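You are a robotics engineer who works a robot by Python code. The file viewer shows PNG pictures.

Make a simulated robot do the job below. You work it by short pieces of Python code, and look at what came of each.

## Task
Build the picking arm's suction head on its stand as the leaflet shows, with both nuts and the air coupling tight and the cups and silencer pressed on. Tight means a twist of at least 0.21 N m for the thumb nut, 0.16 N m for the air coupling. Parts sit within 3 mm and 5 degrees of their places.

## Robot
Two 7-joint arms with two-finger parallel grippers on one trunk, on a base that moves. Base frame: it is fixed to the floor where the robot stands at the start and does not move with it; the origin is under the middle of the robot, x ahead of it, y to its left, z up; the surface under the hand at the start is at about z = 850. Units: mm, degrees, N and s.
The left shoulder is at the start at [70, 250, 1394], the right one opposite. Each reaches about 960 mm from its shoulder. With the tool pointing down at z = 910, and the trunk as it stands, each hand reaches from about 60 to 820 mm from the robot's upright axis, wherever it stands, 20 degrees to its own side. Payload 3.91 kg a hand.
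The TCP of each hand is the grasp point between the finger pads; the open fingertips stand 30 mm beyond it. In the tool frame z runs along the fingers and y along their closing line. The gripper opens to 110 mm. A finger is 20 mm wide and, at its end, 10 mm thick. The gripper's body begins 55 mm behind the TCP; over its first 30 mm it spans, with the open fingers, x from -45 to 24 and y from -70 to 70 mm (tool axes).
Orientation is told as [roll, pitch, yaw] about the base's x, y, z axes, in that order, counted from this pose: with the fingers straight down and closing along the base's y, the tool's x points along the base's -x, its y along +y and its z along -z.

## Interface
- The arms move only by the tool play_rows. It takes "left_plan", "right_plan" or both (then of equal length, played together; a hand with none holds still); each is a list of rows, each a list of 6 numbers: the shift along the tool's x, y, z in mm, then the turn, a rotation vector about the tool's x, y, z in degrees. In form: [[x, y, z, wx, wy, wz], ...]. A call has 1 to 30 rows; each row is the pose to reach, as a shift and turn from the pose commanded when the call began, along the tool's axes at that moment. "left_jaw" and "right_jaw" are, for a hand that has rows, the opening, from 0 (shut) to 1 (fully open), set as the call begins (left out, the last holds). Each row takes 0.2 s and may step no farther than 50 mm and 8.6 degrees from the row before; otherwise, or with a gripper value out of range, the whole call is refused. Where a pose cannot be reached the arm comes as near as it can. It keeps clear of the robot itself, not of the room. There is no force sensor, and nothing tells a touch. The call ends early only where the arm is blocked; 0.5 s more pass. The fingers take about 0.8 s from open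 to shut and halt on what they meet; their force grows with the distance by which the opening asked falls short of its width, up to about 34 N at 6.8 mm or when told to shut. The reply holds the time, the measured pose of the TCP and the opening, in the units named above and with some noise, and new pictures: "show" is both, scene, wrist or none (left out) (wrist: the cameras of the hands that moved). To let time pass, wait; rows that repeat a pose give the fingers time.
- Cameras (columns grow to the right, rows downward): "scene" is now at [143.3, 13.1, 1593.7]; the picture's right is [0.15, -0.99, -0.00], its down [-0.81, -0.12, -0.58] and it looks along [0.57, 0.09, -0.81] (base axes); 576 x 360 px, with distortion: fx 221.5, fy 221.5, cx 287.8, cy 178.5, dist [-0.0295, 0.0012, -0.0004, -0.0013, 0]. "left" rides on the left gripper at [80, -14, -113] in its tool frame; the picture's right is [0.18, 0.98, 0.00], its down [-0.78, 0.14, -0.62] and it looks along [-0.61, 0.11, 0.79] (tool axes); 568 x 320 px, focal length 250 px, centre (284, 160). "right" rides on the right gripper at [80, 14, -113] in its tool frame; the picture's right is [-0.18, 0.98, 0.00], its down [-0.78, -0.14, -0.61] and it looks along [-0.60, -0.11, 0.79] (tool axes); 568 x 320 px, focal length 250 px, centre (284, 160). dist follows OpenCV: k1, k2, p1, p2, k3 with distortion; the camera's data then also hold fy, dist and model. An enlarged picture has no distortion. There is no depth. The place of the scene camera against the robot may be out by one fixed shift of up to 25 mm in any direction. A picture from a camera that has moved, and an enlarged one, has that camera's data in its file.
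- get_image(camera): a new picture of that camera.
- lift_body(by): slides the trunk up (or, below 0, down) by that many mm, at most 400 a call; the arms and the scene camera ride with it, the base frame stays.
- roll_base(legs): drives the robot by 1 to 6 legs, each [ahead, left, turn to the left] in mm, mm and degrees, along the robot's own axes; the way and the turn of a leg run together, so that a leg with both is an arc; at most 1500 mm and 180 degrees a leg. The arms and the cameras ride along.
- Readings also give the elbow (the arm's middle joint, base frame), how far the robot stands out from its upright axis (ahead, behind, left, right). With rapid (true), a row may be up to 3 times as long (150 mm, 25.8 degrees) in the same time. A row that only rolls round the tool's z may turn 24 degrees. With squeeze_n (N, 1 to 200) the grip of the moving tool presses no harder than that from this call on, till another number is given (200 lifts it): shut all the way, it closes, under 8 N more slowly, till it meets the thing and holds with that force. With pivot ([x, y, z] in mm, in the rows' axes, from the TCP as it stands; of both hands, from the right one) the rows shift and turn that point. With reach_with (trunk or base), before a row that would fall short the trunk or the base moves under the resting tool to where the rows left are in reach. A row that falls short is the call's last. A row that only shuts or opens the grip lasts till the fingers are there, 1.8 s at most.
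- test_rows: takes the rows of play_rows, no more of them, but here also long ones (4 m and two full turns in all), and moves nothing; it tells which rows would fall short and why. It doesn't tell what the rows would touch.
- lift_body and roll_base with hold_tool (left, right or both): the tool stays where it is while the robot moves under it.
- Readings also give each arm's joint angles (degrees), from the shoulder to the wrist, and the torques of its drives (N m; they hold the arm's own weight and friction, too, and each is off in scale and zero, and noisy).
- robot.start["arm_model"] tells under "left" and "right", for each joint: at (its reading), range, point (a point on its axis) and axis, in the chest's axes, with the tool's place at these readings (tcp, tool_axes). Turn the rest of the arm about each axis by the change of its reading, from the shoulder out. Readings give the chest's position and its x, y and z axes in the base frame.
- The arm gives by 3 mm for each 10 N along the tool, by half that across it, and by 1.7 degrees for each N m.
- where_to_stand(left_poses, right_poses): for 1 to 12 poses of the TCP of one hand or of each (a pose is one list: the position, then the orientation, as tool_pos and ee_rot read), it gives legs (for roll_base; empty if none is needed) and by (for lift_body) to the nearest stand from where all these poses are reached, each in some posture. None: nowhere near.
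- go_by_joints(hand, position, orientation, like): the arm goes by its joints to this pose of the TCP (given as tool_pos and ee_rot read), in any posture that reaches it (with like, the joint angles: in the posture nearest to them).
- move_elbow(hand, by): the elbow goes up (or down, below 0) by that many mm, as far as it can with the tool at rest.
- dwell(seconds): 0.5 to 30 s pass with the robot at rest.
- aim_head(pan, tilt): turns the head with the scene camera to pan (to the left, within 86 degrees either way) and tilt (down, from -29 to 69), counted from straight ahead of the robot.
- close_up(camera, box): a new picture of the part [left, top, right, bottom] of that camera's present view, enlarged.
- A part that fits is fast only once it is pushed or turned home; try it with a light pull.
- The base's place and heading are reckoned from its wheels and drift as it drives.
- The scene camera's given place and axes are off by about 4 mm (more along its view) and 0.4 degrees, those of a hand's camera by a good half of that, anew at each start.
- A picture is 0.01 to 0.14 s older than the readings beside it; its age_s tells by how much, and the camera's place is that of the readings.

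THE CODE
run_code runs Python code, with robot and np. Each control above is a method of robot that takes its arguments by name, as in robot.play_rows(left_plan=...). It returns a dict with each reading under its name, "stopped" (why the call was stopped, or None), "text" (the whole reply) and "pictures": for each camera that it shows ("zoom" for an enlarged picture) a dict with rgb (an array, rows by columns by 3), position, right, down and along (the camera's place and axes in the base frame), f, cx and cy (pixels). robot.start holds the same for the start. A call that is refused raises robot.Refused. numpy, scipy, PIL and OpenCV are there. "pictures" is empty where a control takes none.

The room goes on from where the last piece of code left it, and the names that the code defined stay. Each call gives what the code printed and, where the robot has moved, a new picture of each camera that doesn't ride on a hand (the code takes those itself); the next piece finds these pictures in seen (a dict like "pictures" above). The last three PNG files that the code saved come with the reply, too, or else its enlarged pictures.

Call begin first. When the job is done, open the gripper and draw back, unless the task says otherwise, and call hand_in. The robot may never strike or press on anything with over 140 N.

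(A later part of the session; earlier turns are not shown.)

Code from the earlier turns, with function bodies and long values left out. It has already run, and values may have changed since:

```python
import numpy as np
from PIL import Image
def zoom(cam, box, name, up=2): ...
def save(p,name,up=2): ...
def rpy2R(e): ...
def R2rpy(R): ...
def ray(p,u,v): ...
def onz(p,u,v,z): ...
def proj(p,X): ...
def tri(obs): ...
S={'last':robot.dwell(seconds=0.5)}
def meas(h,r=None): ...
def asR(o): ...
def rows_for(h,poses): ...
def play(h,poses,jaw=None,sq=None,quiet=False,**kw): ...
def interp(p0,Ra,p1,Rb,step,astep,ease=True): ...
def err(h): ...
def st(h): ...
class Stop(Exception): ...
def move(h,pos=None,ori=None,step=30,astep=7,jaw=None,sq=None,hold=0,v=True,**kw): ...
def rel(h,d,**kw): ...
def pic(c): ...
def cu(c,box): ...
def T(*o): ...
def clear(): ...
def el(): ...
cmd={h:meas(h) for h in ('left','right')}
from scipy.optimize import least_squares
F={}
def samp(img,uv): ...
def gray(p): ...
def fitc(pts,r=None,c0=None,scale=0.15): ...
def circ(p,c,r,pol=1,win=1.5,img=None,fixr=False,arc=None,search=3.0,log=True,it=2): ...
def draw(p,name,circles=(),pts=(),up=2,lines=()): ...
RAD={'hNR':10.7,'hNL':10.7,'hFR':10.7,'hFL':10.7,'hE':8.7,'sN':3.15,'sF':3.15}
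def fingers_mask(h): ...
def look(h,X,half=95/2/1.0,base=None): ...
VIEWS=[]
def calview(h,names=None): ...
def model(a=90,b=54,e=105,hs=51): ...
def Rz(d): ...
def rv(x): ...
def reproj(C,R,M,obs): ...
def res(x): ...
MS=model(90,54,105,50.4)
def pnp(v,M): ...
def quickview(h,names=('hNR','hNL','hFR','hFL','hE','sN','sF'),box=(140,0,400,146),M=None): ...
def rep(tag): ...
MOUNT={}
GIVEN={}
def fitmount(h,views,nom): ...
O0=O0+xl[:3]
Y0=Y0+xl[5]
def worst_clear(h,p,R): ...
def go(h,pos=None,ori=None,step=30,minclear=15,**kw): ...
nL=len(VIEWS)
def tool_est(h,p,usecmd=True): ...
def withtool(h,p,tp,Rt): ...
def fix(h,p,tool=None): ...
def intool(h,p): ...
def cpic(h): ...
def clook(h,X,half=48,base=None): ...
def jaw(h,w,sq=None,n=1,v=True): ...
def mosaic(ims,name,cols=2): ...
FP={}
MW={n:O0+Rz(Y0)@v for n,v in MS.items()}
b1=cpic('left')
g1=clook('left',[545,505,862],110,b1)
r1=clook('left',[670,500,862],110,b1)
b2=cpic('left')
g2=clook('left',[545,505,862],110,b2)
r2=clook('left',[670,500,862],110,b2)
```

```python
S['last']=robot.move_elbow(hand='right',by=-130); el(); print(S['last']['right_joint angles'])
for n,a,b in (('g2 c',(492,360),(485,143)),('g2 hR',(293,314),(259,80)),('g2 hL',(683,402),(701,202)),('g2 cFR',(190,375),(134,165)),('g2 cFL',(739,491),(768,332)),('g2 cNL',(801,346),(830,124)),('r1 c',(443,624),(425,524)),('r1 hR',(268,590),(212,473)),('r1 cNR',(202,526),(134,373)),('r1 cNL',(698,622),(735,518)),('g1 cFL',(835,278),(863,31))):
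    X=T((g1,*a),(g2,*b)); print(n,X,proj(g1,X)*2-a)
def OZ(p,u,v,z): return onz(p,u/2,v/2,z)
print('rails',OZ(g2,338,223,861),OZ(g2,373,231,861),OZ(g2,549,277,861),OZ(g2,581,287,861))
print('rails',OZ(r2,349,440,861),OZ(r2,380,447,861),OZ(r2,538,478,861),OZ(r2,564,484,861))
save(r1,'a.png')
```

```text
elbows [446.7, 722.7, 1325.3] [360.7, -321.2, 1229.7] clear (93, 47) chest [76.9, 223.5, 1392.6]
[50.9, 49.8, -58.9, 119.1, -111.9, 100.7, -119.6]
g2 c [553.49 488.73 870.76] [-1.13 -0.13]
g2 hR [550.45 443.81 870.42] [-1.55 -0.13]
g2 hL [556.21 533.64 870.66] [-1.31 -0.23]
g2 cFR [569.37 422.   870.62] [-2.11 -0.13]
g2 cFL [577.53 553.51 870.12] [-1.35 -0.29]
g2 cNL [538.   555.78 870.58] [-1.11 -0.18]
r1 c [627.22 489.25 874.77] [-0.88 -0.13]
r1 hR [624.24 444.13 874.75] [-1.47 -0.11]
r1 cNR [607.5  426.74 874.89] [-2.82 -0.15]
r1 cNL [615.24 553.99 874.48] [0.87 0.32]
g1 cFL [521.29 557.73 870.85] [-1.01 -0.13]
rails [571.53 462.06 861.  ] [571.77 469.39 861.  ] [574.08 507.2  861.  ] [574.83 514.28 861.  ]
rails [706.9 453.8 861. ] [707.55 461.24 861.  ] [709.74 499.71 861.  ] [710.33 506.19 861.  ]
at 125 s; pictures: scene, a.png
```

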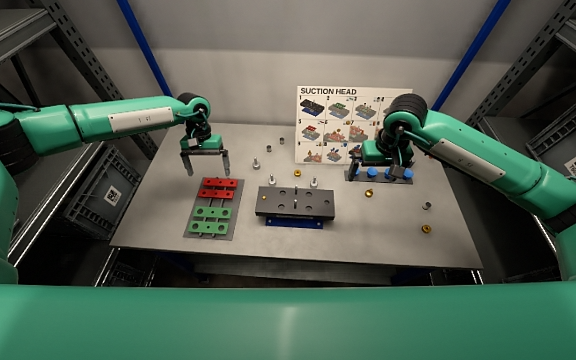

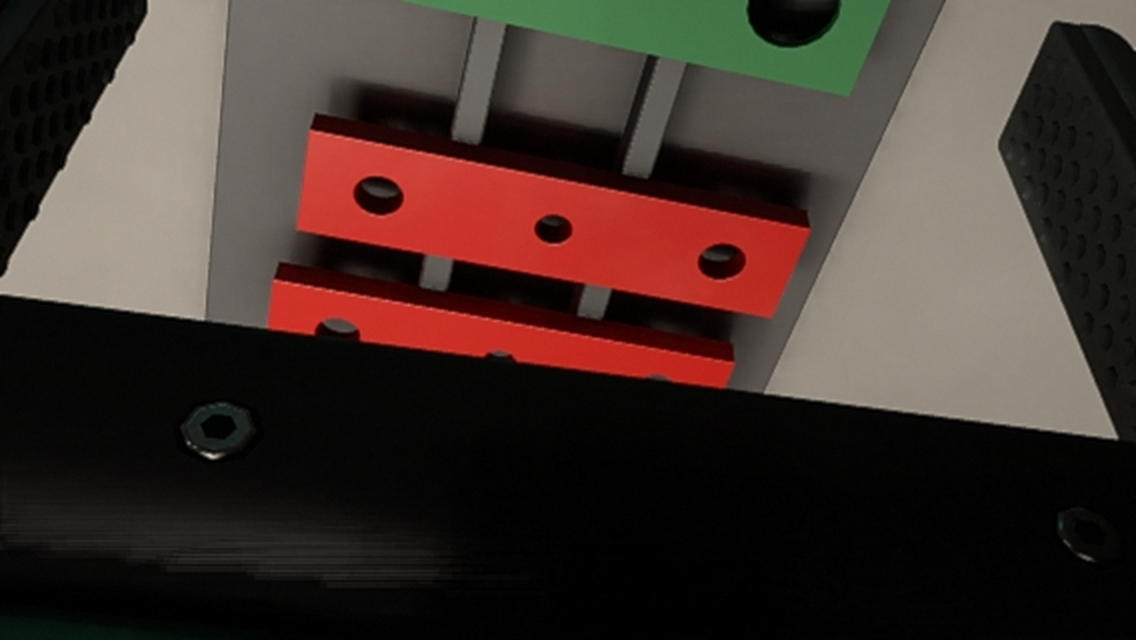

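```python
def chan(p,k):
    a=p['rgb'].astype(float)+8
    if k=='green': return np.log(a[...,1]/a[...,0])+0.3*np.log(a[...,1])
    if k=='red': return np.log(a[...,0]/a[...,1])+0.3*np.log(a[...,0])
    if k=='gold': return np.log((a[...,0]+a[...,1])/2/a[...,2])
    if k=='blue': return np.log(a[...,2]/a[...,0])
    return None
def visible(p,X,m=6):
    u,v=proj(p,X); return m<u<568-m and m<v<320-m and (np.array(X)-p['position'])@p['along']>0
def mcirc(h,b,c,r,pol=1,k=None,search=3,half=None,**kw):
    if not visible(b,c): return None,None
    d=np.linalg.norm(np.array(c)-b['position'])
    half=half or max(48,(r+search+2)*250/d*568/320*1.1)
    z=clook(h,c,half,b); return circ(z,c,r,pol=pol,img=chan(z,k),search=search,**kw),z
def show(o): return None if o is None else f"{o['c']} r {o['r']:.2f} rms {o['rms']:.2f} n {o['n']:.2f}"
def plate(h,c,yaw,rs,k,name=None,b=None,search=3):
    b=b or cpic(h); ims=[]; out=[]
    for s,r in zip((-45,0,45),rs):
        X=np.array(c)+Rz(yaw)@[0,s,0]; o,z=mcirc(h,b,X,r,1,k,search=search); print(s,show(o)); out.append(o)
        if z: ims.append(draw(z,None,[(o['c'],o['r'])] if o else [],up=1))
    if name: mosaic(ims+[b['rgb']],name)
    return out,b
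go('left',[553.5,488.7,960],[0,0,86.4],jaw=48); el()
S['last']=robot.move_elbow(hand='left',by=-120); el(); st('left')
go('left',[553.5,488.7,920]); el()
o,b=plate('left',[553.5,488.7,870.6],-3.6,(11,4.7,11),'green','a.png')
```

```text
left t 128.9 pos [554.1, 487.3, 959.4] rot [0.1, 0.1, 86.5] w 47.9 err [ 0.6 -1.4 -0.6] [-0.09  0.11  0.1 ] q [71.8, 52.7, -105.2, 110.2, -112.3, 66.7, -30.0]
elbows [382.7, 780.7, 1305.7] [361.6, -319.3, 1228.0] clear (41, 49) chest [76.9, 224.7, 1389.7]
elbows [311.2, 767.0, 1185.2] [361.1, -320.7, 1228.6] clear (61, 48) chest [75.4, 224.7, 1393.3]
left t 130.5 pos [554.1, 487.4, 959.6] rot [0.2, 0.2, 86.5] w 47.9 err [ 0.6 -1.3 -0.4] [-0.19  0.21  0.1 ] q [37.4, 50.0, -61.4, 109.8, -124.4, 86.6, -41.4]
left t 131.3 pos [552.0, 487.5, 919.3] rot [0.2, 0.1, 86.5] w 47.9 err [-1.5 -1.2 -0.7] [-0.09  0.21  0.1 ] q [35.3, 48.3, -63.3, 105.7, -127.2, 82.5, -42.4]
elbows [307.5, 761.5, 1169.9] [361.1, -320.7, 1228.6] clear (67, 48) chest [75.8, 224.7, 1393.2]
-45 [550.73 444.56 870.6 ] r 10.45 rms 0.13 n 0.97
0 [553.61 489.39 870.6 ] r 4.17 rms 0.21 n 0.75
45 [556.5  535.01 870.6 ] r 10.52 rms 0.06 n 0.88
at 131 s; pictures: scene, a.png
```

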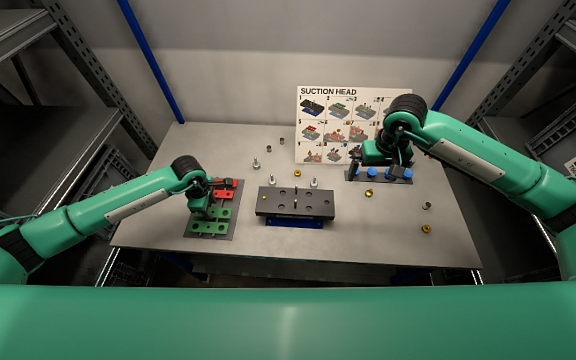

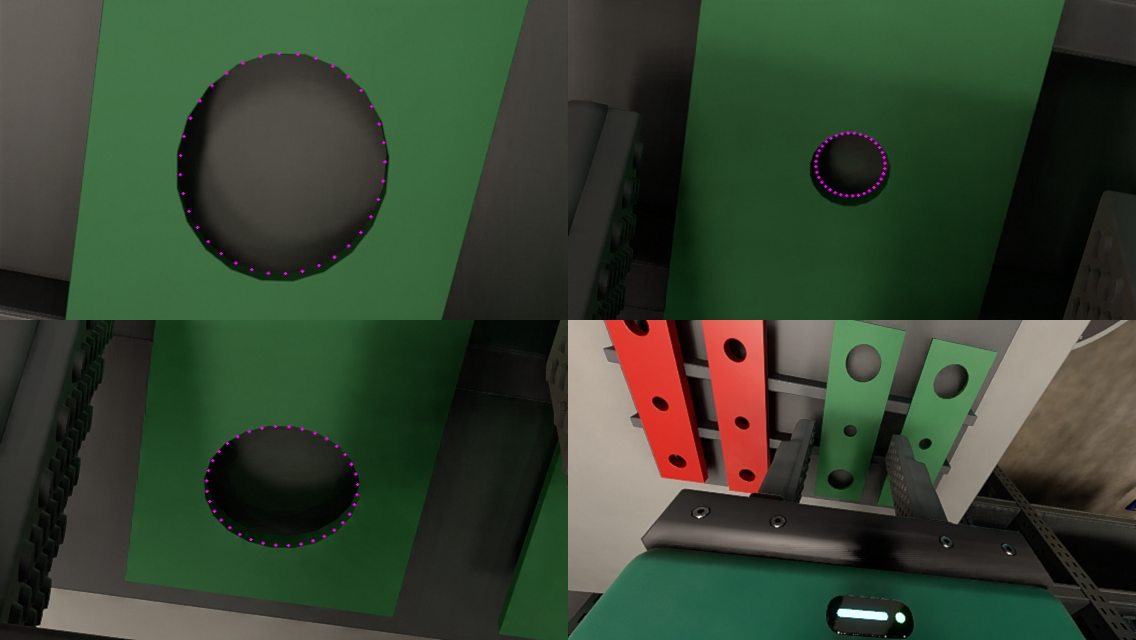

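```python
def chan(p,k):
    a=p['rgb'].astype(float)
    if k=='green': return np.sqrt(np.clip(a[...,1]-a[...,0],0,None)+10)
    if k=='red': return np.sqrt(np.clip(a[...,0]-a[...,1],0,None)+20)
    if k=='gold': return np.sqrt(np.clip((a[...,0]+a[...,1])/2-a[...,2],0,None)+10)
    if k=='blue': return np.sqrt(np.clip(a[...,2]-a[...,0],0,None)+10)
    return None
def platefit(o,b,z0):
    # rigid fit of a horizontal plate (x,y,z,yaw) to the rays through the hole centres
    def res(x):
        out=[]
        for s,oo in zip((-45,0,45),o):
            if oo is None or oo['n']<0.7: continue
            X=x[:3]+Rz(x[3])@[0,s,0]; d=oo['c']-b['position']; P=b['position']+d*(X[2]-b['position'][2])/d[2]
            out+=list((P-X)[:2]/0.05)
        return np.r_[out,(x[2]-z0)/1.0]
    s=least_squares(res,np.r_[o[1]['c'],-3.6]); return s.x,s.fun
o,b=plate('left',[553.5,488.7,870.6],-3.6,(11,4.7,11),'green','a.png')
x,e=platefit(o,b,870.6); print(x,e,'tool',b['tool'][0],'gasket-tool',x[:3]-b['tool'][0])
```

```text
-45 [550.78 444.55 870.6 ] r 10.46 rms 0.13 n 0.89
0 [553.59 490.09 870.6 ] r 4.76 rms 0.03 n 0.96
45 [556.5  535.22 870.6 ] r 10.73 rms 0.05 n 0.94
[553.7  489.2  872.08  -3.61] [ 0.27 -1.48 -0.56  2.71  0.29 -1.23  1.48] tool [552.57 487.45 919.67] gasket-tool [  1.13   1.75 -47.59]
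at 131 s; pictures: a.png
```

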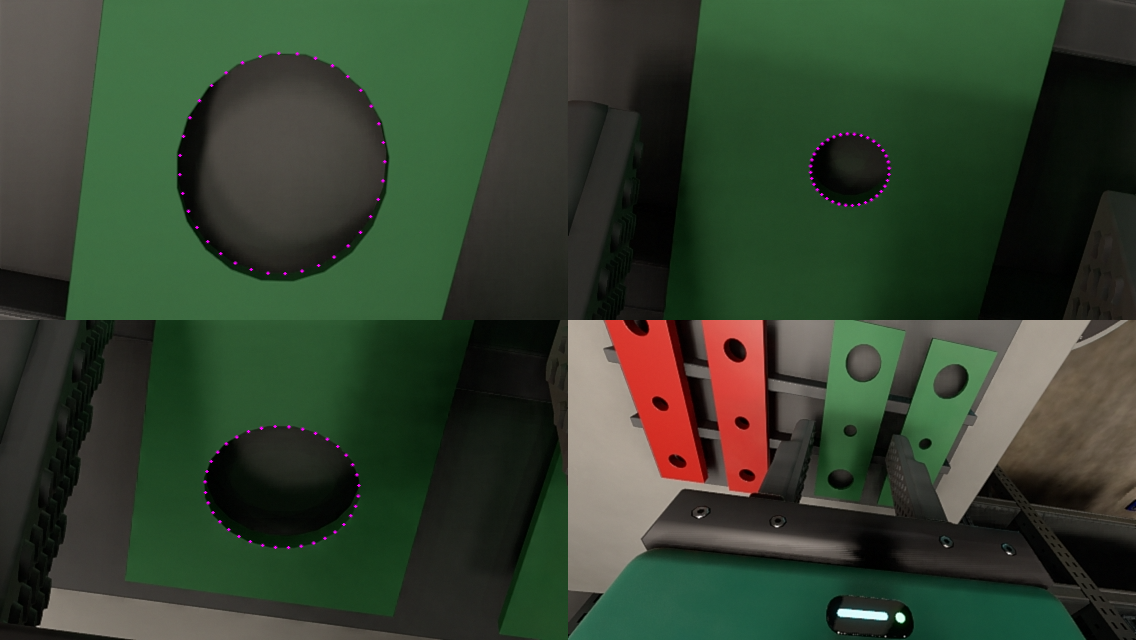

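```python
_chan=chan
def chan(p,k):
    a=p['rgb'].astype(float)
    if k=='green': return (a[...,1]-0.7*a[...,0])/10
    if k=='red': return (a[...,0]-0.8*a[...,1])/10
    return _chan(p,k)
o,b=plate('left',[553.5,488.7,870.6],-3.6,(10.8,4.7,10.8),'green')
x,e=platefit(o,b,870.6); print(x,e,'tool',b['tool'][0],'gasket-tool',x[:3]-b['tool'][0])
d=x[:3]-b['tool'][0]
# bring the fingertips 4 mm above the gasket top
move('left',cmd['left'][0]+[d[0]-0.7,d[1]-0.7,d[2]+34],step=8)
o,b=plate('left',x[:3],-3.6,(10.8,4.7,10.8),'green','a.png')
x,e=platefit(o,b,870.6); print(x,e,'tool',b['tool'][0],'gasket-tool',x[:3]-b['tool'][0])
```

```text
-45 [550.67 444.95 870.6 ] r 10.80 rms 0.04 n 1.00
0 [553.58 490.09 870.6 ] r 4.82 rms 0.00 n 1.00
45 [556.5  535.21 870.6 ] r 10.78 rms 0.06 n 0.99
[553.63 489.69 871.39  -3.7 ] [ 0.02 -0.13 -0.05  0.12  0.03  0.01  0.79] tool [552.57 487.45 919.67] gasket-tool [  1.06   2.23 -48.29]
left t 132.2 pos [553.3, 488.2, 905.0] rot [0.1, 0.1, 86.4] w 47.9 err [-0.56 -2.03 -0.71] [-0.09  0.11 -0.  ] q [34.6, 47.9, -63.8, 104.0, -128.0, 81.0, -43.2]
-45 [550.65 444.24 871.39] r 10.71 rms 0.05 n 1.00
0 [553.55 489.03 871.39] r 4.79 rms 0.03 n 1.00
45 [556.49 533.87 871.39] r 10.71 rms 0.05 n 0.97
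[553.55 489.21 871.09  -3.73] [ 0.1   0.12 -0.21 -0.33  0.11  0.2   0.49] tool [553.07 488.79 905.35] gasket-tool [  0.47   0.42 -34.27]
at 132 s; pictures: scene, a.png
```

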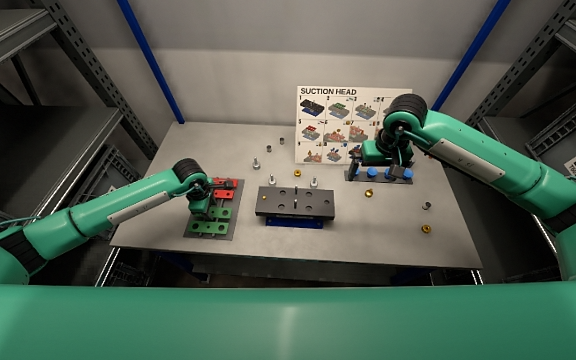

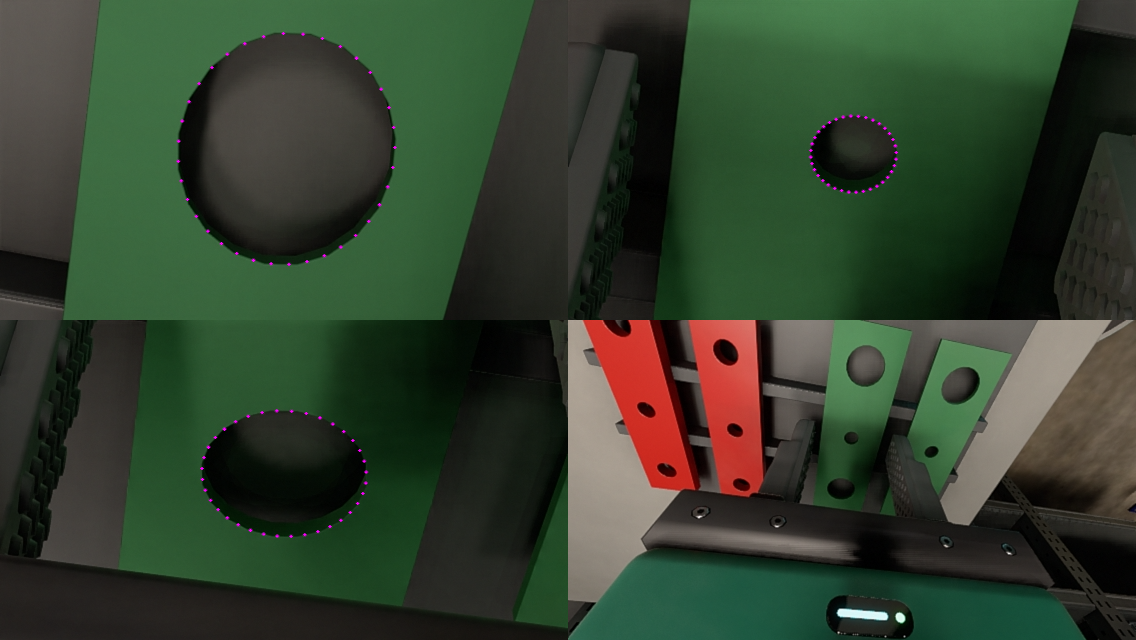

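```python
rel('left',[0.2,0.2,-10.3],step=4)
jaw('left',0,sq=20)
def heldplate(h,X0,rs,k,name=None,search=3):
    b=intool(h,pic(h)); ims=[]; out=[]
    for s,r in zip((45,0,-45),rs):
        o,z=mcirc(h,b,np.array(X0)+[s,0,0],r,1,k,search=search); out.append(o)
        if z: ims.append(draw(z,None,[(o['c'],o['r'])] if o else [],up=1))
    if name: mosaic(ims+[b['rgb']],name)
    def res(x):
        e=[]; ax=np.array([np.cos(np.radians(x[3])),np.sin(np.radians(x[3])),np.tan(np.radians(x[4]))])
        for s,oo in zip((45,0,-45),out):
            if oo is None or oo['n']<0.6: continue
            X=x[:3]+ax*s; d=oo['c']-b['position']; P=b['position']+d*(X[2]-b['position'][2])/d[2]
            e+=list((P-X)[:2]/0.05)
        return np.r_[e,(x[2]-X0[2])/2.0,x[4]/2]
    s=least_squares(res,np.r_[X0,0,0]); print([show(o) for o in out]); print('held xyz,yaw,tilt',s.x,'res',np.abs(s.fun).max().round(1)); return s.x
heldplate('left',[0,0,24],(10.7,4.8,10.7),'green')
rel('left',[0,0,25],step=8)
hx=heldplate('left',[0,0,24],(10.7,4.8,10.7),'green','a.png')
```

```text
left t 133.0 pos [553.7, 488.0, 892.8] rot [0.2, 0.1, 86.5] w 47.9 err [-0.36 -2.43 -2.61] [-0.09  0.21  0.1 ] q [34.2, 47.2, -64.2, 102.5, -128.6, 79.9, -43.6]
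left t 133.8 pos [553.5, 488.1, 893.0] rot [0.1, 0.2, 86.4] w 39.5 err [-0.56 -2.33 -2.41] [-0.19  0.11 -0.  ] q [34.2, 47.2, -64.2, 102.5, -128.5, 80.0, -43.7]
['[44.37  0.06 24.  ] r 10.84 rms 0.04 n 1.00', '[-1.03 -0.01 24.  ] r 4.85 rms 0.04 n 1.00', '[-46.46  -0.1   24.  ] r 10.83 rms 0.05 n 0.83']
held xyz,yaw,tilt [-0.36 -0.13 22.86  0.12  0.09] res 0.6
left t 135.1 pos [555.4, 489.5, 921.8] rot [0.1, 0.2, 86.5] w 39.5 err [ 1.34 -0.93  1.39] [-0.19  0.11  0.1 ] q [35.6, 48.5, -63.3, 105.5, -126.8, 82.5, -42.7]
['[44.37  0.06 24.  ] r 10.84 rms 0.05 n 1.00', '[-1.04 -0.02 24.  ] r 4.84 rms 0.04 n 1.00', '[-46.43  -0.11  24.  ] r 10.85 rms 0.09 n 0.86']
held xyz,yaw,tilt [-0.33 -0.15 22.79  0.11 -0.  ] res 0.6
at 135 s; pictures: scene, a.png
```

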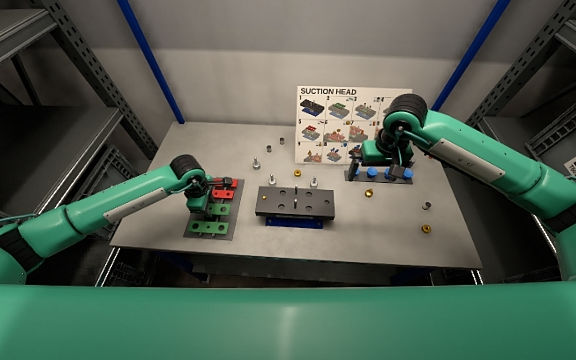

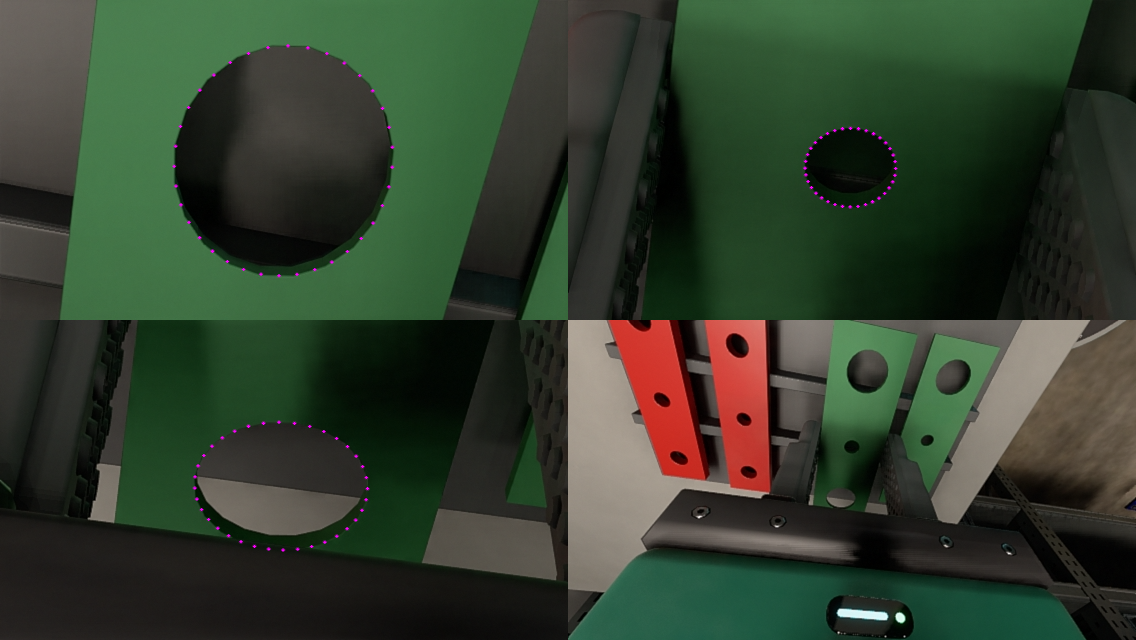

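```python
FE={n:(MW[n],RAD[n],-1 if n[0]=='s' else 1,None) for n in MW}
def locate(h,names,name=None,v=True,search=2.5,minn=0.75,feats=None):
    feats=feats or FE
    b=cpic(h); tp,Rt=b['tool']; obs=[]; ims=[]
    for n in names:
        c,r,pol,k=feats[n][:4]; kw=feats[n][4] if len(feats[n])>4 else {}
        o,z=mcirc(h,b,c,r,pol,k,search=search,**kw)
        good=o is not None and o['n']>minn and abs(o['r']-r)<0.35
        if z is not None and name: ims.append(draw(z,None,[(o['c'],o['r'])] if good else [],up=1))
        if good:
            d=o['c']-b['position']; obs.append((n,Rt.T@d,c))
    m=MOUNT[h][0]
    def res(x):
        R=rv(x[3:])@Rt; C=tp+x[:3]+R@m; e=[]
        for n,d,c in obs:
            d=R@d; e+=list((C+d*(c[2]-C[2])/d[2]-c)[:2]/0.06)
        return np.r_[e,x[:3]/0.6,x[3:]/0.06]
    s=least_squares(res,np.zeros(6),loss='soft_l1',f_scale=2)
    T_=(tp+s.x[:3],rv(s.x[3:])@Rt)
    if name: mosaic(ims[:5]+[b['rgb']],name)
    if v: print('  loc',[o[0] for o in obs],'tool',T_[0],'vs est',s.x,'maxres',np.abs(s.fun[:-6]).max().round(1) if obs else None)
    S['loc']=T_; S['nloc']=len(obs)
    return T_
go('left',[553.5,470,1045],step=25)
go('left',[596.4,197,1045],step=30); el()
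go('left',[596.4,197,1016],step=15)
tp,Rt=locate('left',list(FE),'a.png'); print('part',tp+Rt@hx[:3],'stud',MW['sF'],R2rpy(Rt))
```

```text
left t 136.8 pos [554.6, 467.7, 1044.3] rot [0.1, 0.2, 86.5] w 39.5 err [ 1.1 -2.3 -0.7] [-0.19  0.11  0.1 ] q [43.0, 49.3, -57.7, 116.4, -118.4, 96.8, -36.9]
left t 139.4 pos [596.0, 195.7, 1044.3] rot [0.1, 0.2, 86.5] w 39.5 err [-0.4 -1.3 -0.7] [-0.19  0.11  0.1 ] q [54.6, 11.7, -69.9, 94.3, -124.4, 102.1, -21.3]
elbows [465.2, 538.3, 1169.5] [359.5, -319.3, 1230.0] clear (276, 49) chest [75.8, 223.0, 1392.6]
left t 140.3 pos [598.3, 196.0, 1013.7] rot [0.1, 0.1, 86.4] w 39.5 err [ 1.9 -1.  -2.3] [-0.09  0.11 -0.  ] q [53.1, 11.8, -71.6, 92.1, -126.1, 99.0, -22.4]
  loc ['hNR'] tool [ 597.83  195.57 1014.62] vs est [ 0.42 -0.46 -0.22 -0.   -0.01  0.01] maxres 0.1
part [597.92 195.86 991.83] stud [596.38 196.94 978.4 ] [ 0.2   0.06 86.39]
at 140 s; pictures: scene, a.png
```

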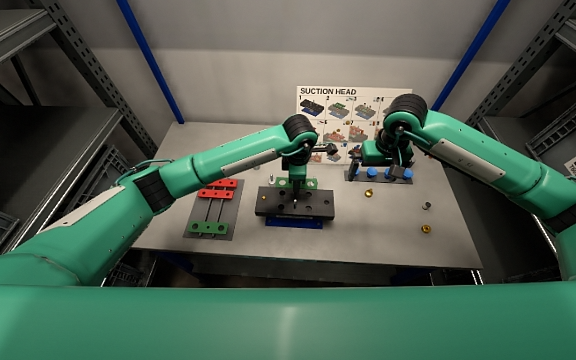

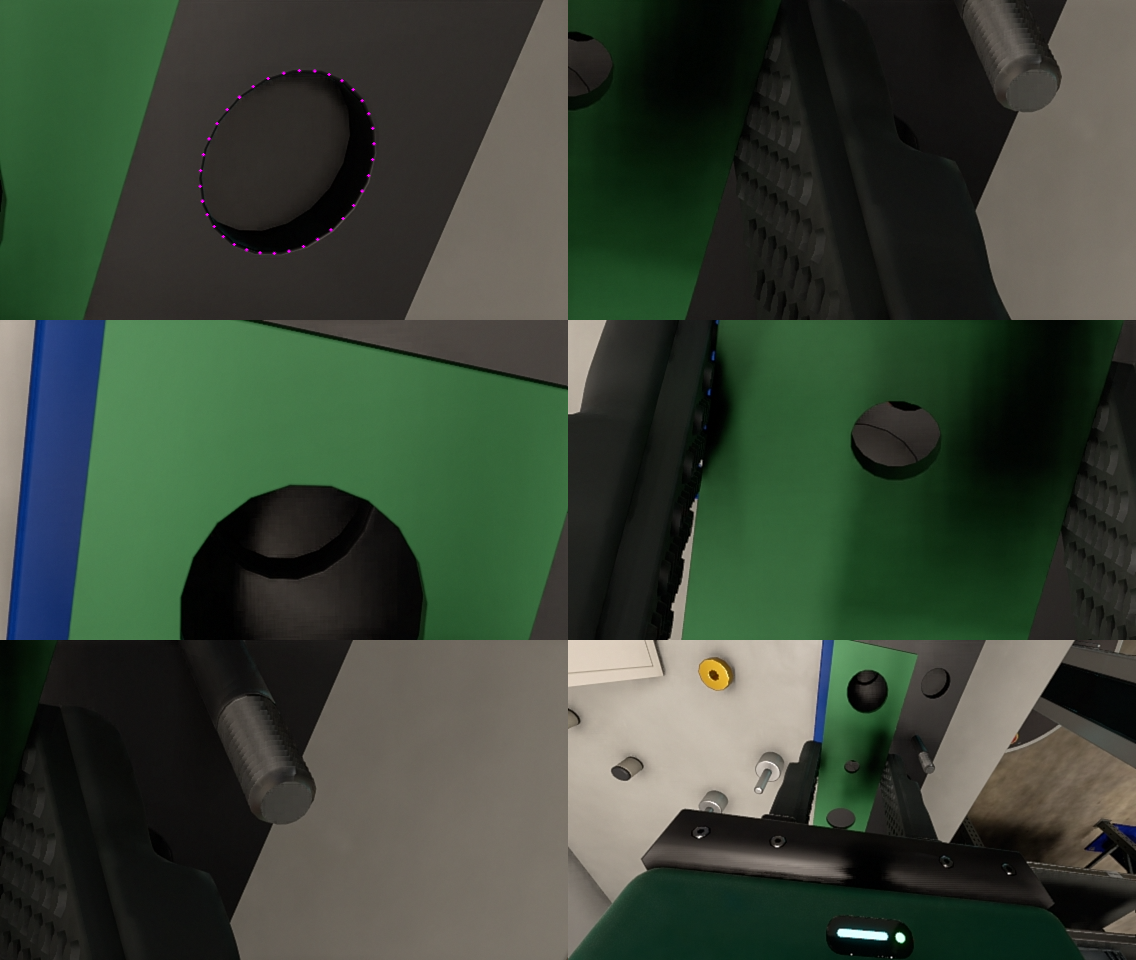

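```python
def servo(h,hp,target,names,tol=0.35,ztol=1.2,n=8,gain=0.8,loc=None,name=None):
    target=np.array(target,float)
    for i in range(n):
        tp,Rt=(loc or (lambda:locate(h,names,v=False,name=name)))()
        e=target-(tp+Rt@np.array(hp))
        print('  servo',i,'err',e,'n',S.get('nloc'))
        if np.linalg.norm(e[:2])<tol and abs(e[2])<ztol: return e
        if i<n-1: rel(h,e*[gain,gain,gain if abs(e[2])>0.5*ztol else 0],step=5,v=False)
    return e
tgt=MW['sF']+[0,0,3+3]
rel('left',[-1,0.8,-6],step=5,v=False)
servo('left',hx[:3],tgt,['hNR'],name='a.png'); st('left')
```

```text
servo 0 err [-0.27 -0.41 -2.85] n 1
  servo 1 err [ 0.85 -0.43 -0.52] n 1
  servo 2 err [ 0.62  0.7  -0.98] n 1
  servo 3 err [-0.09 -0.51  1.02] n 1
  servo 4 err [0.34 0.75 0.08] n 1
  servo 5 err [ 0.06 -0.21 -0.53] n 1
left t 144.0 pos [596.4, 196.8, 1008.0] rot [0.1, 0.1, 86.5] w 39.5 err [-0.16 -1.08  0.24] [-0.09  0.11  0.1 ] q [52.6, 12.1, -72.1, 91.9, -126.5, 98.1, -22.5]
at 144 s; pictures: scene, a.png
```

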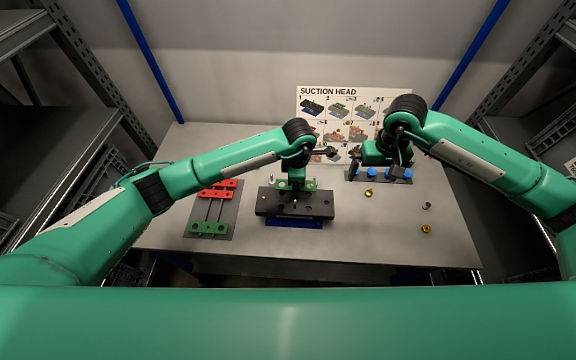

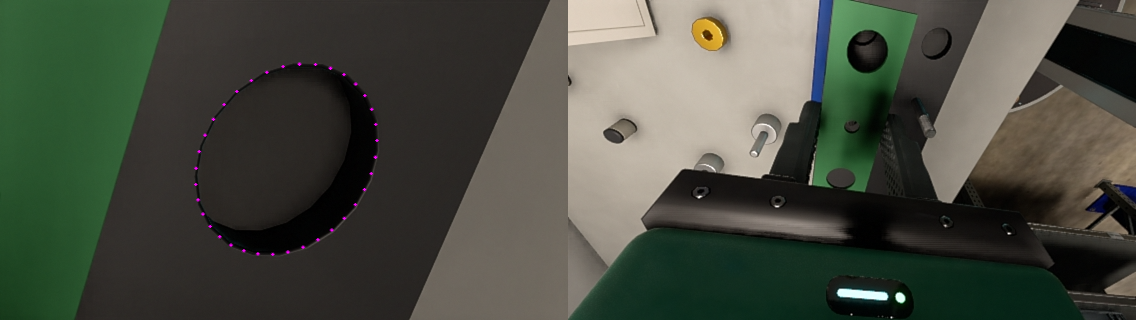

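```python
rel('left',[0,0,-9],step=3)
hx2=heldplate('left',hx[:3],(10.7,4.8,10.7),'green','a.png')
tp,Rt=locate('left',['hNR']); print(tp+Rt@hx[:3])
```

```text
left t 144.9 pos [596.6, 198.4, 997.8] rot [0.1, 0.1, 86.4] w 39.5 err [ 0.04  0.52 -0.96] [-0.09  0.11 -0.  ] q [52.2, 12.2, -72.6, 91.3, -127.0, 97.2, -22.9]
['[44.65 -0.05 22.79] r 10.73 rms 0.05 n 1.00', '[-0.29 -0.13 22.79] r 4.85 rms 0.04 n 0.99', '[-45.33  -0.22  22.79] r 10.74 rms 0.06 n 0.89']
held xyz,yaw,tilt [-0.45 -0.1  23.07  0.12  0.18] res 0.1
  loc ['hNR'] tool [596.25 197.7  998.08] vs est [-0.27 -0.39  0.02 -0.    0.    0.  ] maxres 0.1
[596.32 197.98 975.29]
at 145 s; pictures: scene, a.png
```

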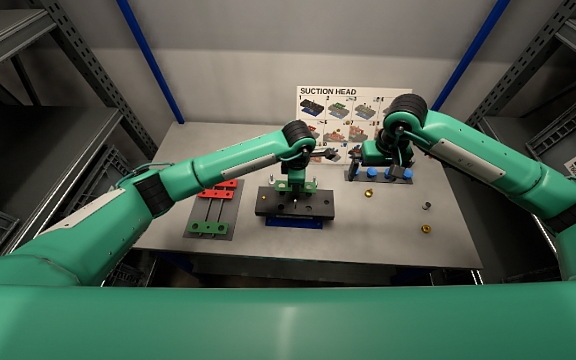

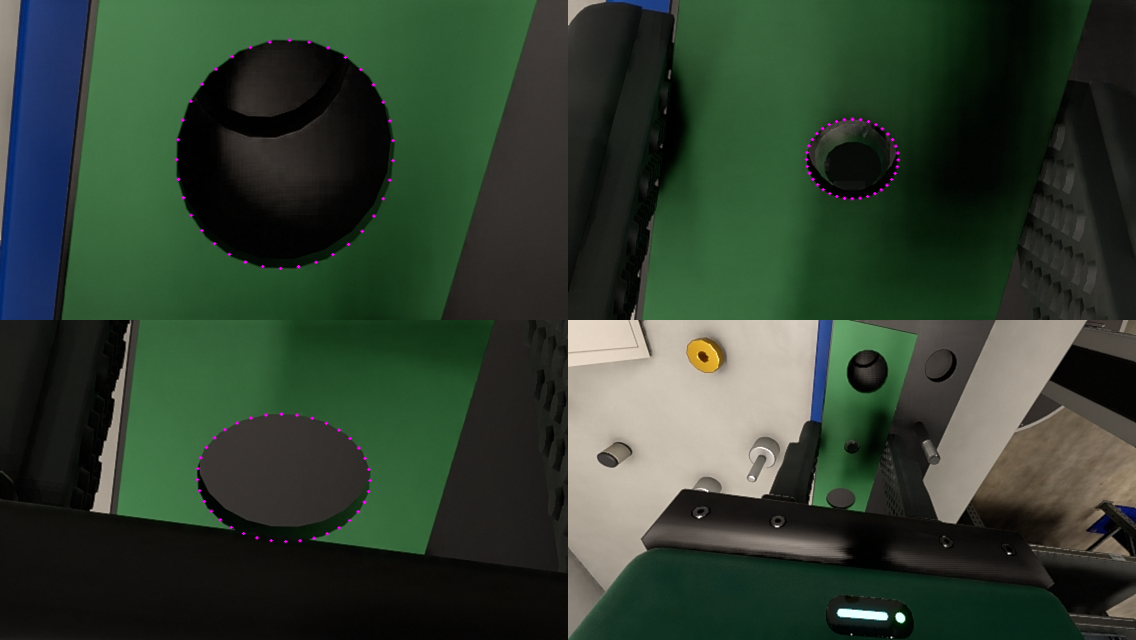

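```python
rel('left',[0,-0.7,-20],step=5)
tp,Rt=locate('left',['hNR']); print(tp+Rt@hx[:3])
rel('left',[0,0,-14],step=4)
hx=heldplate('left',hx[:3],(10.7,4.8,10.7),'green')
tgt=MW['sF'].copy(); tgt[2]=928+1.5+(30-hx[2])
servo('left',hx[:3],tgt,['hNR'],ztol=1.0)
tp,Rt=S['loc']; print('yaw',R2rpy(Rt))
hx=heldplate('left',hx[:3],(10.7,4.8,10.7),'green','a.png')
```

```text
left t 146.1 pos [596.6, 196.7, 984.1] rot [-0.1, 0.2, 86.5] w 39.5 err [ 0.04 -0.48  5.34] [-0.21 -0.09  0.1 ] q [51.4, 12.1, -73.4, 90.0, -127.9, 95.4, -23.5]
  loc ['hNR'] tool [596.37 197.76 983.51] vs est [ 0.48  0.75 -0.03  0.01 -0.   -0.  ] maxres 0.1
[596.56 198.   960.72]
left t 147.2 pos [595.3, 197.1, 963.5] rot [0.3, 0.0, 86.4] w 39.5 err [-1.26 -0.08 -1.26] [ 0.02  0.3  -0.  ] q [50.4, 11.9, -74.4, 88.3, -128.7, 93.5, -24.1]
['[44.65 -0.05 22.79] r 10.73 rms 0.04 n 1.00', '[-0.33 -0.12 22.79] r 4.83 rms 0.05 n 0.78', '[-45.38  -0.2   22.79] r 10.73 rms 0.05 n 0.90']
held xyz,yaw,tilt [-0.4  -0.11 22.92  0.11  0.13] res 0.1
  servo 0 err [ 0.31 -0.3  -4.47] n 1
  servo 1 err [-0.13 -0.4  -0.76] n 1
  servo 2 err [ 0.5  -0.04 -0.74] n 1
  servo 3 err [-0.21 -0.34 -0.06] n 1
  servo 4 err [-0.39  0.71 -0.44] n 1
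  servo 5 err [-0.71 -0.12 -0.68] n 1
  servo 6 err [-0.65 -0.34  0.38] n 1
  servo 7 err [0.55 0.52 0.87] n 1
yaw [ 0.19  0.02 86.47]
['[44.63 -0.04 22.92] r 10.75 rms 0.05 n 1.00', '[-0.39 -0.11 22.92] r 4.82 rms 0.04 n 0.76', '[-45.47  -0.19  22.92] r 10.74 rms 0.07 n 0.79']
held xyz,yaw,tilt [-0.39 -0.11 22.92  0.1   0.11] res 0.1
at 151 s; pictures: scene, a.png
```

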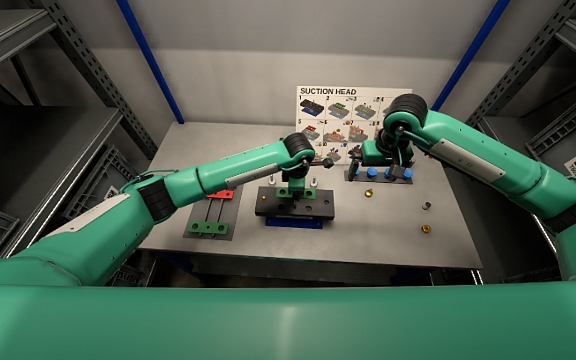

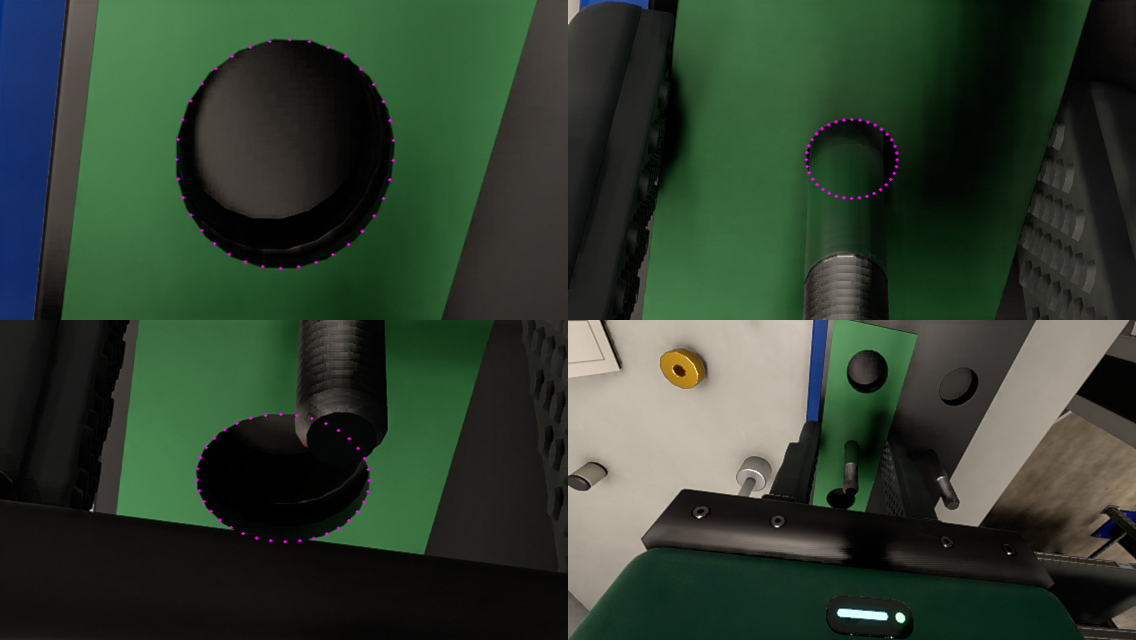

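```python
servo('left',hx[:3],tgt+[0,0,-0.5],['hNR'],ztol=1.2,gain=0.5,tol=0.35)
jaw('left',46,sq=20)
rel('left',[0,0,20],step=6)
b=cpic('left'); tp,Rt=locate('left',['hNR']); b=withtool('left',b,tp,Rt)
o,b=plate('left',MW['sF']*[1,1,0]+[0,0,931],-3.65,(10.7,4.8,10.7),'green','a.png',b=b)
print(MW['hFR'],MW['hFL'])
```

```text
servo 0 err [0.55 0.53 0.37] n 1
  servo 1 err [0.62 0.59 0.35] n 1
  servo 2 err [0.58 0.56 0.34] n 1
  servo 3 err [ 0.4  -0.51  0.1 ] n 1
  servo 4 err [ 0.42 -0.48  0.1 ] n 1
  servo 5 err [-0.46  0.41  0.46] n 1
  servo 6 err [-0.46  0.5   0.4 ] n 1
  servo 7 err [-0.43  0.46  0.41] n 1
left t 153.5 pos [596.2, 196.0, 959.2] rot [0.3, 0.0, 86.4] w 45.2 err [-0.17 -1.32 -0.23] [ 0.02  0.3  -0.  ] q [50.3, 11.7, -74.7, 87.5, -128.9, 92.9, -24.4]
left t 154.7 pos [596.1, 195.9, 977.9] rot [0.3, 0.0, 86.4] w 45.2 err [-0.27 -1.42 -1.53] [ 0.02  0.3  -0.  ] q [50.8, 11.8, -73.2, 89.4, -128.4, 95.4, -23.8]
  loc ['hNR'] tool [596.01 195.79 978.58] vs est [-0.31 -0.21  0.07 -0.    0.   -0.  ] maxres 0.1
-45 [593.9  152.59 931.  ] r 10.75 rms 0.04 n 1.00
0 [596.94 197.54 931.  ] r 4.85 rms 0.05 n 0.85
45 [600.1  242.55 931.  ] r 10.75 rms 0.05 n 0.96
[593.52 152.03 928.  ] [599.24 241.85 928.  ]
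at 155 s; pictures: scene, a.png
```

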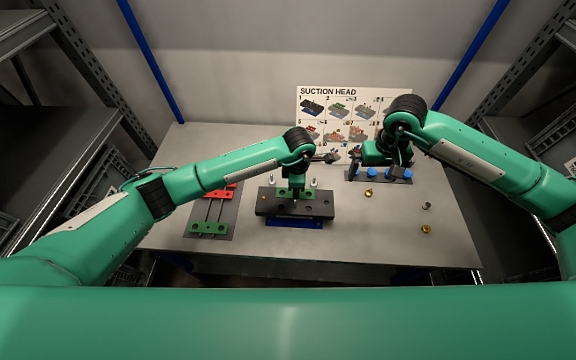

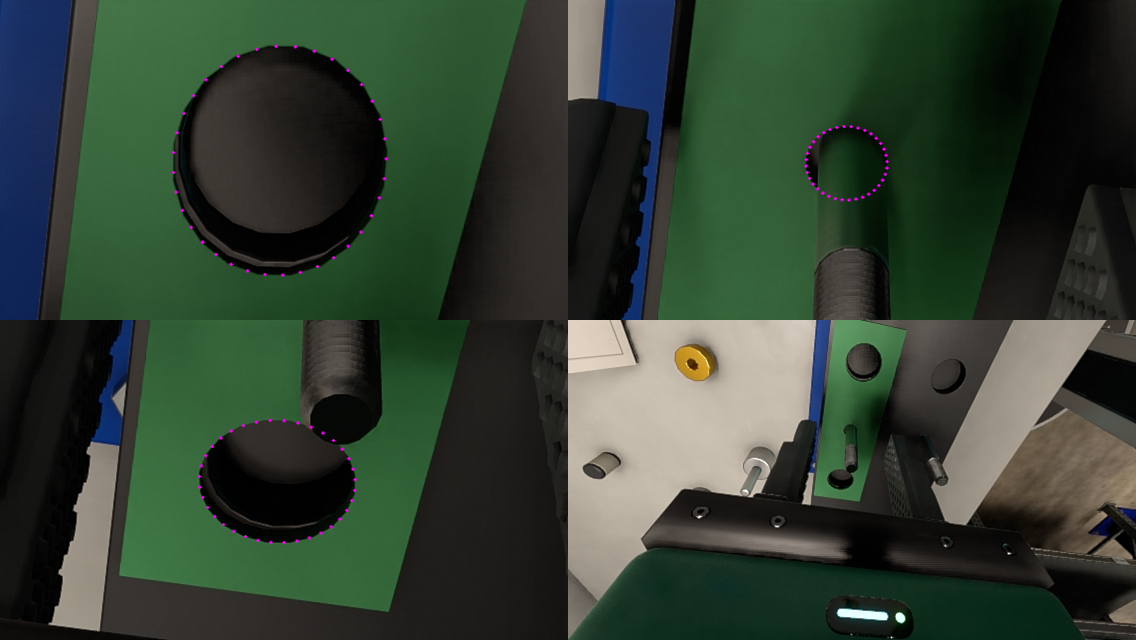

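```python
go('left',[596.4,197,1040],step=15,jaw=48)
go('left',[520,400,1040],step=30); el()
go('left',[497.5,492.5,1000],step=30); el()
go('left',[497.5,492.5,915],step=20); el()
o,b=plate('left',[497.5,492.5,871],-3.6,(10.7,4.8,10.7),'green','a.png')
x,e=platefit(o,b,871); print(x,e,'tool',b['tool'][0],'gasket-tool',x[:3]-b['tool'][0])
```

```text
left t 156.3 pos [597.1, 195.8, 1039.4] rot [0.0, -0.2, 86.5] w 47.4 err [ 0.7 -1.2 -0.6] [ 0.2  -0.01  0.1 ] q [54.8, 11.9, -70.9, 94.0, -124.4, 101.2, -21.1]
left t 159.1 pos [521.8, 400.2, 1037.6] rot [0.0, -0.1, 86.5] w 47.4 err [ 1.8  0.2 -2.4] [ 0.1  -0.01  0.1 ] q [46.0, 42.8, -65.4, 120.3, -120.8, 98.5, -25.6]
elbows [365.4, 733.3, 1188.2] [359.5, -319.3, 1230.0] clear (90, 49) chest [75.7, 223.9, 1391.9]
left t 160.5 pos [498.2, 491.1, 1001.4] rot [0.0, -0.1, 86.5] w 47.4 err [ 0.7 -1.4  1.4] [ 0.1  -0.01  0.1 ] q [39.3, 57.0, -64.7, 122.2, -121.8, 87.6, -34.0]
elbows [292.0, 802.1, 1218.9] [359.5, -319.3, 1230.0] clear (28, 49) chest [75.3, 224.4, 1391.9]
left t 161.8 pos [497.3, 491.9, 912.2] rot [0.0, -0.1, 86.5] w 47.4 err [-0.2 -0.6 -2.8] [ 0.1  -0.01  0.1 ] q [33.7, 53.6, -68.6, 113.4, -129.3, 79.0, -36.5]
elbows [283.8, 783.8, 1187.6] [359.5, -319.3, 1230.0] clear (47, 49) chest [74.6, 224.4, 1393.5]
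-45 [495.36 448.9  871.  ] r 10.77 rms 0.05 n 1.00
0 [498.18 493.93 871.  ] r 4.81 rms 0.00 n 1.00
45 [501.04 538.95 871.  ] r 10.76 rms 0.05 n 0.97
[498.21 493.72 871.39  -3.61] [ 0.15 -0.01 -0.3  -0.04  0.15  0.05  0.39] tool [497.01 491.72 913.13] gasket-tool [  1.21   2.   -41.74]
at 162 s; pictures: scene, a.png
```

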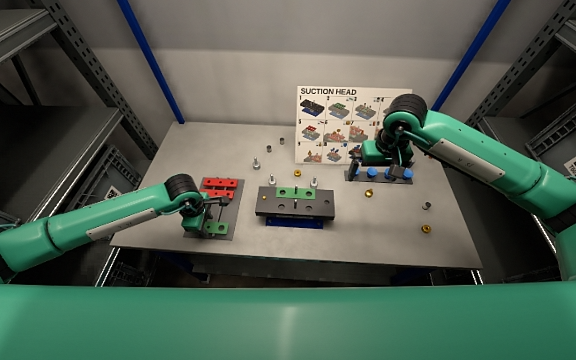

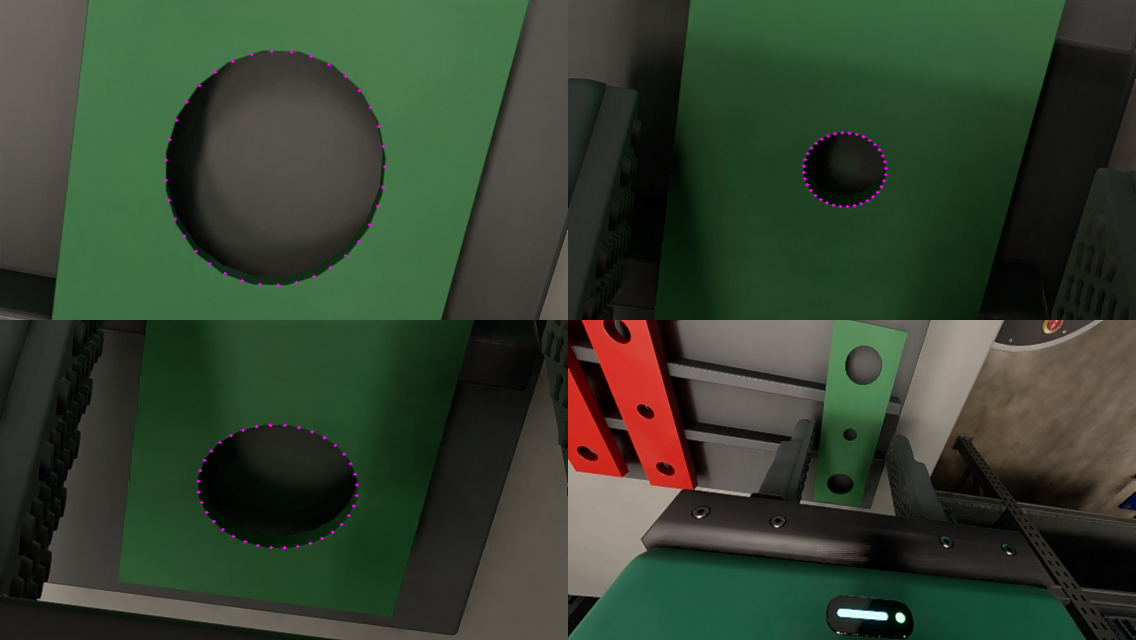

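```python
rel('left',[1.0,1.6,-16.5],step=5)
o,b=plate('left',x[:3],-3.6,(10.7,4.8,10.7),'green'); x,e=platefit(o,b,871); d=x[:3]-b['tool'][0]; print(d)
assert -25.6<d[2]<-22 and abs(d[0])<1.5
jaw('left',0,sq=20)
rel('left',[0,0,25],step=8)
hx=heldplate('left',[0,0,24],(10.7,4.8,10.7),'green','a.png')
```

```text
left t 163.0 pos [500.3, 494.5, 898.1] rot [0.0, -0.1, 86.5] w 47.4 err [ 1.8  0.4 -0.4] [ 0.1  -0.01  0.1 ] q [33.0, 53.0, -69.1, 111.2, -130.1, 77.3, -37.3]
-45 [495.52 449.04 871.39] r 10.78 rms 0.05 n 1.00
0 [498.38 494.12 871.39] r 4.82 rms 0.04 n 1.00
45 [501.26 539.18 871.39] r 10.77 rms 0.05 n 0.97
[ -0.8   -0.33 -26.18]
Traceback (most recent call last):
  File "code38", line 4, in <module>
    assert -25.6<d[2]<-22 and abs(d[0])<1.5
           ^^^^^^^^^^^^^^^^^^^^^^^^^^^^^^^^
AssertionError
at 163 s; pictures: scene, 689_zoom.png, 690_zoom.png, 691_zoom.png
```

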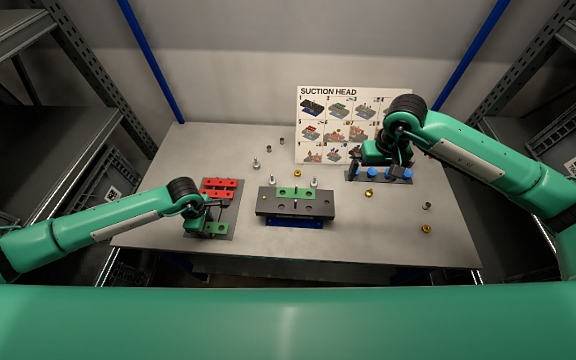

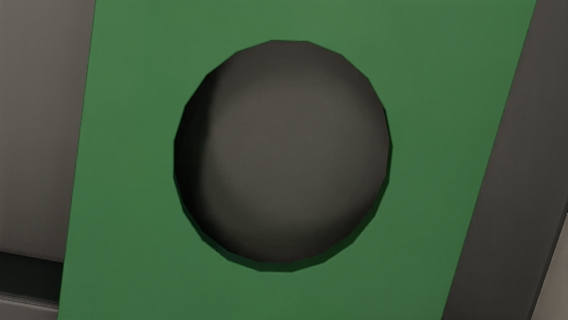

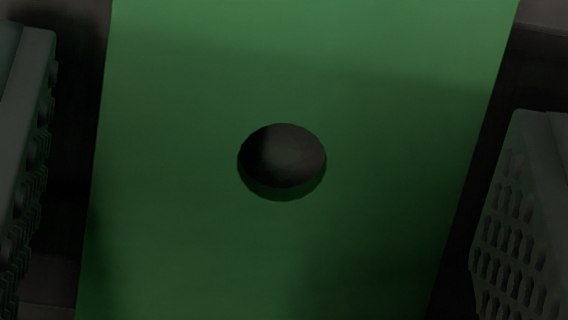

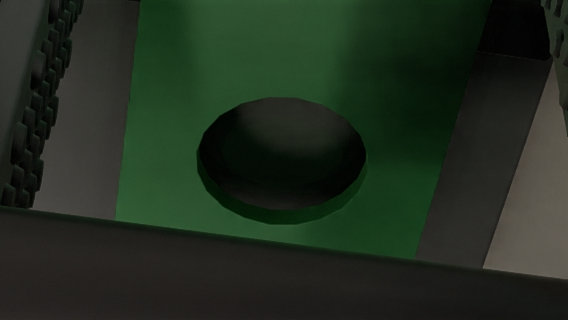

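```python
rel('left',[-0.5,0,-1.8],step=5)
o,b=plate('left',x[:3],-3.6,(10.7,4.8,10.7),'green'); x,e=platefit(o,b,871); d=x[:3]-b['tool'][0]; print(d)
assert -25.6<d[2]<-22 and abs(d[0])<1.5
jaw('left',0,sq=20)
rel('left',[0,0,25],step=8)
hx=heldplate('left',[0,0,24],(10.7,4.8,10.7),'green','a.png')
```

```text
left t 163.5 pos [496.9, 494.1, 894.6] rot [0.0, -0.1, 86.5] w 47.4 err [-1.1  0.  -2.1] [ 0.1  -0.01  0.1 ] q [32.8, 53.0, -69.2, 111.1, -130.3, 77.1, -37.3]
-45 [494.8  448.43 871.88] r 10.69 rms 0.05 n 1.00
0 [497.6  493.11 871.88] r 4.77 rms 0.01 n 1.00
45 [500.43 537.78 871.88] r 10.68 rms 0.05 n 0.97
[  0.4   -0.65 -24.36]
left t 164.4 pos [497.2, 494.1, 894.9] rot [0.3, -0.1, 86.4] w 39.5 err [-0.8  0.  -1.8] [0.12 0.29 0.  ] q [32.8, 53.0, -69.2, 111.1, -130.1, 77.2, -37.4]
left t 165.6 pos [500.8, 494.5, 922.1] rot [0.3, -0.1, 86.4] w 39.2 err [2.8 0.4 0.4] [0.12 0.29 0.  ] q [34.3, 54.1, -68.2, 113.9, -128.3, 79.8, -36.7]
['[45.99 -0.13 24.  ] r 10.71 rms 0.05 n 1.00', '[ 1.17 -0.19 24.  ] r 4.77 rms 0.04 n 1.00', '[-43.57  -0.29  24.  ] r 10.68 rms 0.08 n 0.96']
held xyz,yaw,tilt [ 0.9  -0.16 24.48  0.09 -0.14] res 0.3
at 166 s; pictures: scene, a.png
```

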